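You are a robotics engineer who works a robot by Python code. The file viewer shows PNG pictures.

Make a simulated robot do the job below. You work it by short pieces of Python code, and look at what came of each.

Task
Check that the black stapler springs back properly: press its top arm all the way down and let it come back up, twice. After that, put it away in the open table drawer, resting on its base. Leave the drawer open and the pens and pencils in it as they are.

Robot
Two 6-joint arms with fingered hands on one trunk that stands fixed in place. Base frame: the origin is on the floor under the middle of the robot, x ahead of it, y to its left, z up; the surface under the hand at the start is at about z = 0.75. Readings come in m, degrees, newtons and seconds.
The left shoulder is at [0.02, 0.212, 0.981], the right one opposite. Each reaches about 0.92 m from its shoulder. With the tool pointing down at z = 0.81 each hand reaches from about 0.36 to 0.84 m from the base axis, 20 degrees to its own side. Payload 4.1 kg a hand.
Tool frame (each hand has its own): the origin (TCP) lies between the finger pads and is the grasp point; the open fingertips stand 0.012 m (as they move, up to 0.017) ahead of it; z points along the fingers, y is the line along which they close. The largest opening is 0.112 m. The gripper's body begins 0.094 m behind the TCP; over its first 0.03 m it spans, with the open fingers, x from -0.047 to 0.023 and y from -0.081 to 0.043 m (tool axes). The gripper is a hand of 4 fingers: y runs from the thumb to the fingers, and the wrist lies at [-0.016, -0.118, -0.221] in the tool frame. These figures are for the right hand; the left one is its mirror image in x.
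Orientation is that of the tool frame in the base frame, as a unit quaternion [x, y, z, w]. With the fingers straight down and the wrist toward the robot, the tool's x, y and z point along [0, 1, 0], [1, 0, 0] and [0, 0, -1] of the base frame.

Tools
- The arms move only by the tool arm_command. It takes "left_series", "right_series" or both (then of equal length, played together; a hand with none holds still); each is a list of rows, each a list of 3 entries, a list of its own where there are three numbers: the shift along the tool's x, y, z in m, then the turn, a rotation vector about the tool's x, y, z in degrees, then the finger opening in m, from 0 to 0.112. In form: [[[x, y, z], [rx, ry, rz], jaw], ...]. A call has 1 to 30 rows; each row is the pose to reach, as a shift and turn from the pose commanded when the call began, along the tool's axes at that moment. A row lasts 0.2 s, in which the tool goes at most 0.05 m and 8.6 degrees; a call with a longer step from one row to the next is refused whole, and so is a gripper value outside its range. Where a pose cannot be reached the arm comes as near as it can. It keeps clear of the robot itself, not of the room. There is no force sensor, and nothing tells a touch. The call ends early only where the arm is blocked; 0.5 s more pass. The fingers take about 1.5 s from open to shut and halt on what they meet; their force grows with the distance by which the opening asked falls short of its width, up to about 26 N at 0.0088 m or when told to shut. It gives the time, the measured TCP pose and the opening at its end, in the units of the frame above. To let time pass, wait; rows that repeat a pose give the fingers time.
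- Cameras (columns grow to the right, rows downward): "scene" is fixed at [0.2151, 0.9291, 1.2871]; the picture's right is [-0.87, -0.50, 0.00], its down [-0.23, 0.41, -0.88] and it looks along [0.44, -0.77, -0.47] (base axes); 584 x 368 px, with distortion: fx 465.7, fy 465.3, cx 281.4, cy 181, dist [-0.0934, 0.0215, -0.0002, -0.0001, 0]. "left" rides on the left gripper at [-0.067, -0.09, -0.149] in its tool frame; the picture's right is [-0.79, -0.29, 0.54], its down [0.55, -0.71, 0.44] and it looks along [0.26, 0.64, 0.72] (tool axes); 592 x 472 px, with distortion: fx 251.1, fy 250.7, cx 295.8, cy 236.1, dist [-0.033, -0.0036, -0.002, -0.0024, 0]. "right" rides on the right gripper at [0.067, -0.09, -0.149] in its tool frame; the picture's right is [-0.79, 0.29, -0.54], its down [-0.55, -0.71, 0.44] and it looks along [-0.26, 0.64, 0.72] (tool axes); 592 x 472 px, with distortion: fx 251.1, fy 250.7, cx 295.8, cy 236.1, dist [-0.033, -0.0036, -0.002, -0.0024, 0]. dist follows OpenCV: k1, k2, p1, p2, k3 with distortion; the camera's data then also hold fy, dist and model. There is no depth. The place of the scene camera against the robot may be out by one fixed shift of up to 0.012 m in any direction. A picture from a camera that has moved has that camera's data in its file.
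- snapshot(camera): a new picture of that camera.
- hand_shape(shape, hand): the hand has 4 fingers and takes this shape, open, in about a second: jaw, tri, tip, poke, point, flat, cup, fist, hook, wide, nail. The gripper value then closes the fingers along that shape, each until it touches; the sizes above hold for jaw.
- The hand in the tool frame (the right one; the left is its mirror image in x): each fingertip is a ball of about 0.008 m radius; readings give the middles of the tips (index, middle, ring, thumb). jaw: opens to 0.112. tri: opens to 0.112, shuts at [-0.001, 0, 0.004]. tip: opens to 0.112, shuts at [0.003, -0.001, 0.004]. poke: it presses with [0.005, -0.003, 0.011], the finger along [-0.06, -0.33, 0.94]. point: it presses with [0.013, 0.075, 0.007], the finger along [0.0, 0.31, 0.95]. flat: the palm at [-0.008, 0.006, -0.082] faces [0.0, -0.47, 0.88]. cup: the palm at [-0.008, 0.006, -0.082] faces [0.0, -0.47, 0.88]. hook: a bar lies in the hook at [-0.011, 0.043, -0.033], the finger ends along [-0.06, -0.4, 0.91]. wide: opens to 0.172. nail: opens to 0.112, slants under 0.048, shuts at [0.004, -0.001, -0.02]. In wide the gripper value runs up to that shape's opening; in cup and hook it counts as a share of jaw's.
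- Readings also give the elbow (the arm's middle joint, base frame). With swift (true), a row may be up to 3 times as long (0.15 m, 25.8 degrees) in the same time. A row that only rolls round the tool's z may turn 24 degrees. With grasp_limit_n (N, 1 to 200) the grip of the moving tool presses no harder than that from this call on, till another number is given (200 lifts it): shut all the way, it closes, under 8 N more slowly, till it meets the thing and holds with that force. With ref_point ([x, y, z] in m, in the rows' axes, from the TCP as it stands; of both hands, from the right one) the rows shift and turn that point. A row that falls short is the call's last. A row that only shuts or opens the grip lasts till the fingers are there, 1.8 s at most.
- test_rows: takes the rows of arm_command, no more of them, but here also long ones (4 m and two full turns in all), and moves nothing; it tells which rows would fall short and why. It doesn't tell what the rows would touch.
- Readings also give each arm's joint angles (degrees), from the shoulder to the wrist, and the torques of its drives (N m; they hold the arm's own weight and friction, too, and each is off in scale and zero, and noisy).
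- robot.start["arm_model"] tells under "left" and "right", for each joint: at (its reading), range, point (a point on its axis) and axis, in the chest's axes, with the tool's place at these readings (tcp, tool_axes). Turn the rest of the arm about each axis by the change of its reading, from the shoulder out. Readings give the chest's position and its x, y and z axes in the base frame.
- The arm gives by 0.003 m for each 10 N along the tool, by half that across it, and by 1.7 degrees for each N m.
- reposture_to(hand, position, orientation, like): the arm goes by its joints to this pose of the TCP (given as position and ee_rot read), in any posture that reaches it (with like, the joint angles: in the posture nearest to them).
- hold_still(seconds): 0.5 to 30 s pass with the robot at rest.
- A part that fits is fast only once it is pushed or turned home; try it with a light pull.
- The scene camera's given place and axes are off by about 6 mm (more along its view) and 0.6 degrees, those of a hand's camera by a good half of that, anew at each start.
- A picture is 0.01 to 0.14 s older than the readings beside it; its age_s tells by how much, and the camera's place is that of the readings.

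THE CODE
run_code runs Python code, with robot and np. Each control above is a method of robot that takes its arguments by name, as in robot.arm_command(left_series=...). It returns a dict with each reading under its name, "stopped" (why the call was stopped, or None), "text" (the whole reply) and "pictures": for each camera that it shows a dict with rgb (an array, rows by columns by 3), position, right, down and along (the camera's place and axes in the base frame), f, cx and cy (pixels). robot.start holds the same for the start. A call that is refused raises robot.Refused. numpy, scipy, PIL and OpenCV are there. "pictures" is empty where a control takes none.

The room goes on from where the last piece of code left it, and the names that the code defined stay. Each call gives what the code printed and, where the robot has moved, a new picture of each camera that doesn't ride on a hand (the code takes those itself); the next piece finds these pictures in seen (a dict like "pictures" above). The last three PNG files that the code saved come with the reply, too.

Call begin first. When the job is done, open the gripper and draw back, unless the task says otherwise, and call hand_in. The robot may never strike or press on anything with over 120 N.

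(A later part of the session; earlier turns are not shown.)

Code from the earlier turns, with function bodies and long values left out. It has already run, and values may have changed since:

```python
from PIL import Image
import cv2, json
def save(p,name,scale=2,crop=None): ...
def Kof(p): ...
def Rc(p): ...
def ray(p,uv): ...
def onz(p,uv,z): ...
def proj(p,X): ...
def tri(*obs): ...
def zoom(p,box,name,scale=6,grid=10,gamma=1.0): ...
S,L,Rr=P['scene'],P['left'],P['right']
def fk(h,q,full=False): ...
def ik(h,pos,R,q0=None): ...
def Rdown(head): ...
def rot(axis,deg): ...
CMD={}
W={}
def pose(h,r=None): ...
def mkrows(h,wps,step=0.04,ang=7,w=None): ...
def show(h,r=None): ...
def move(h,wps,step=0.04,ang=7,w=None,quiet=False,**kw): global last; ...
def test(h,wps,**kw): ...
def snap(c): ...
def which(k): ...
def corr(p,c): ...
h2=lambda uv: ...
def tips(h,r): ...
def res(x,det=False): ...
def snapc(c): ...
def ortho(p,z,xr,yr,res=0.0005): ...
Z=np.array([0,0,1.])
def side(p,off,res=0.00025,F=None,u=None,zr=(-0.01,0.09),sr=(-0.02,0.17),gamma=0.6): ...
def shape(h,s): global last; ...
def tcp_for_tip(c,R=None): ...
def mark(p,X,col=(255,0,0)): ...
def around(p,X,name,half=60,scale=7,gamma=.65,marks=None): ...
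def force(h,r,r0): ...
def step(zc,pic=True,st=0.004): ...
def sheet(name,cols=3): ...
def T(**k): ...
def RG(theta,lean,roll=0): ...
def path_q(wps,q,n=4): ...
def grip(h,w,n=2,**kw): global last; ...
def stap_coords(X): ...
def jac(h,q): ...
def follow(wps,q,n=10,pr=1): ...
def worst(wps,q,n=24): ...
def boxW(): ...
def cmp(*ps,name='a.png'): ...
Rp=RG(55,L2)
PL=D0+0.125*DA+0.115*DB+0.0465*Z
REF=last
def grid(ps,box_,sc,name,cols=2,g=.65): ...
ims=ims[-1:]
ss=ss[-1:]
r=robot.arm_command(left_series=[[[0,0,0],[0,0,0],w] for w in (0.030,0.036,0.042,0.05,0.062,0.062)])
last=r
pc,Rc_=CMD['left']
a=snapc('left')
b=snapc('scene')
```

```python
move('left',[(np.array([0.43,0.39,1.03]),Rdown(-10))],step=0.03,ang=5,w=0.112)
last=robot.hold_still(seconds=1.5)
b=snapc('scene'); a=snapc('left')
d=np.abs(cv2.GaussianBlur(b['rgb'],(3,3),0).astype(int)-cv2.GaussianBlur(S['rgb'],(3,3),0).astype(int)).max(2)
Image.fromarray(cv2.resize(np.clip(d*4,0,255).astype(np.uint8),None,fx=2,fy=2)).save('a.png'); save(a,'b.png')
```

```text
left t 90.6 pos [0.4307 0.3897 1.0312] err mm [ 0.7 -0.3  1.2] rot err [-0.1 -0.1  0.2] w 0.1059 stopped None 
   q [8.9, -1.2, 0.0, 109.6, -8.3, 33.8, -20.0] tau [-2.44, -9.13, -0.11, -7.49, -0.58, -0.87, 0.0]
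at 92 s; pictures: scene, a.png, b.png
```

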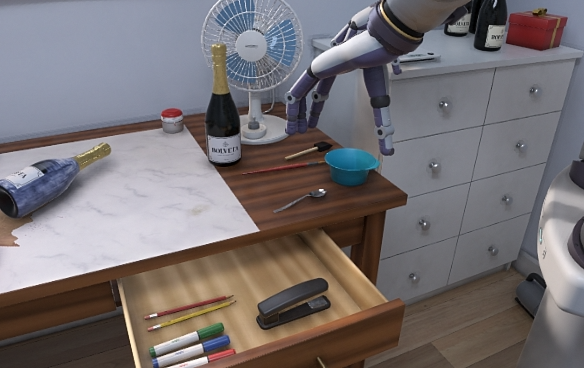

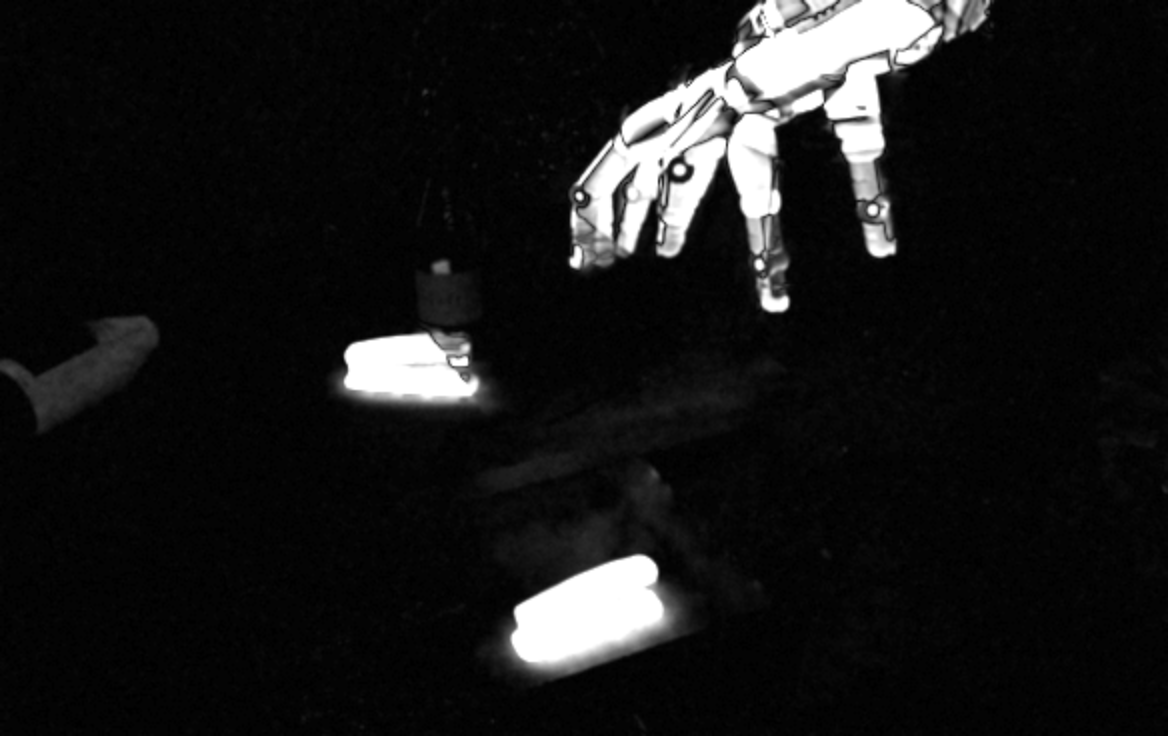

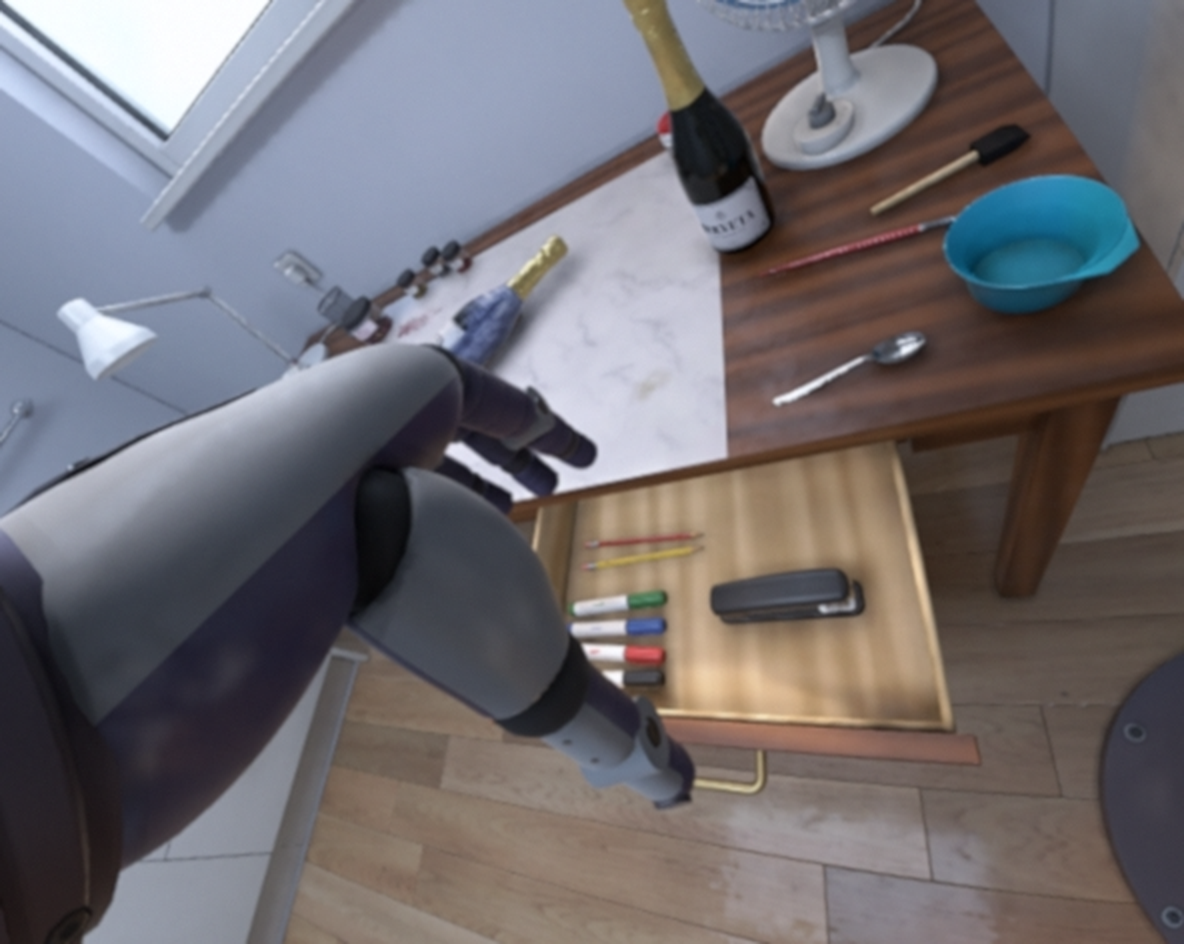

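Request:
hand_in()

```text
Handed in.
```

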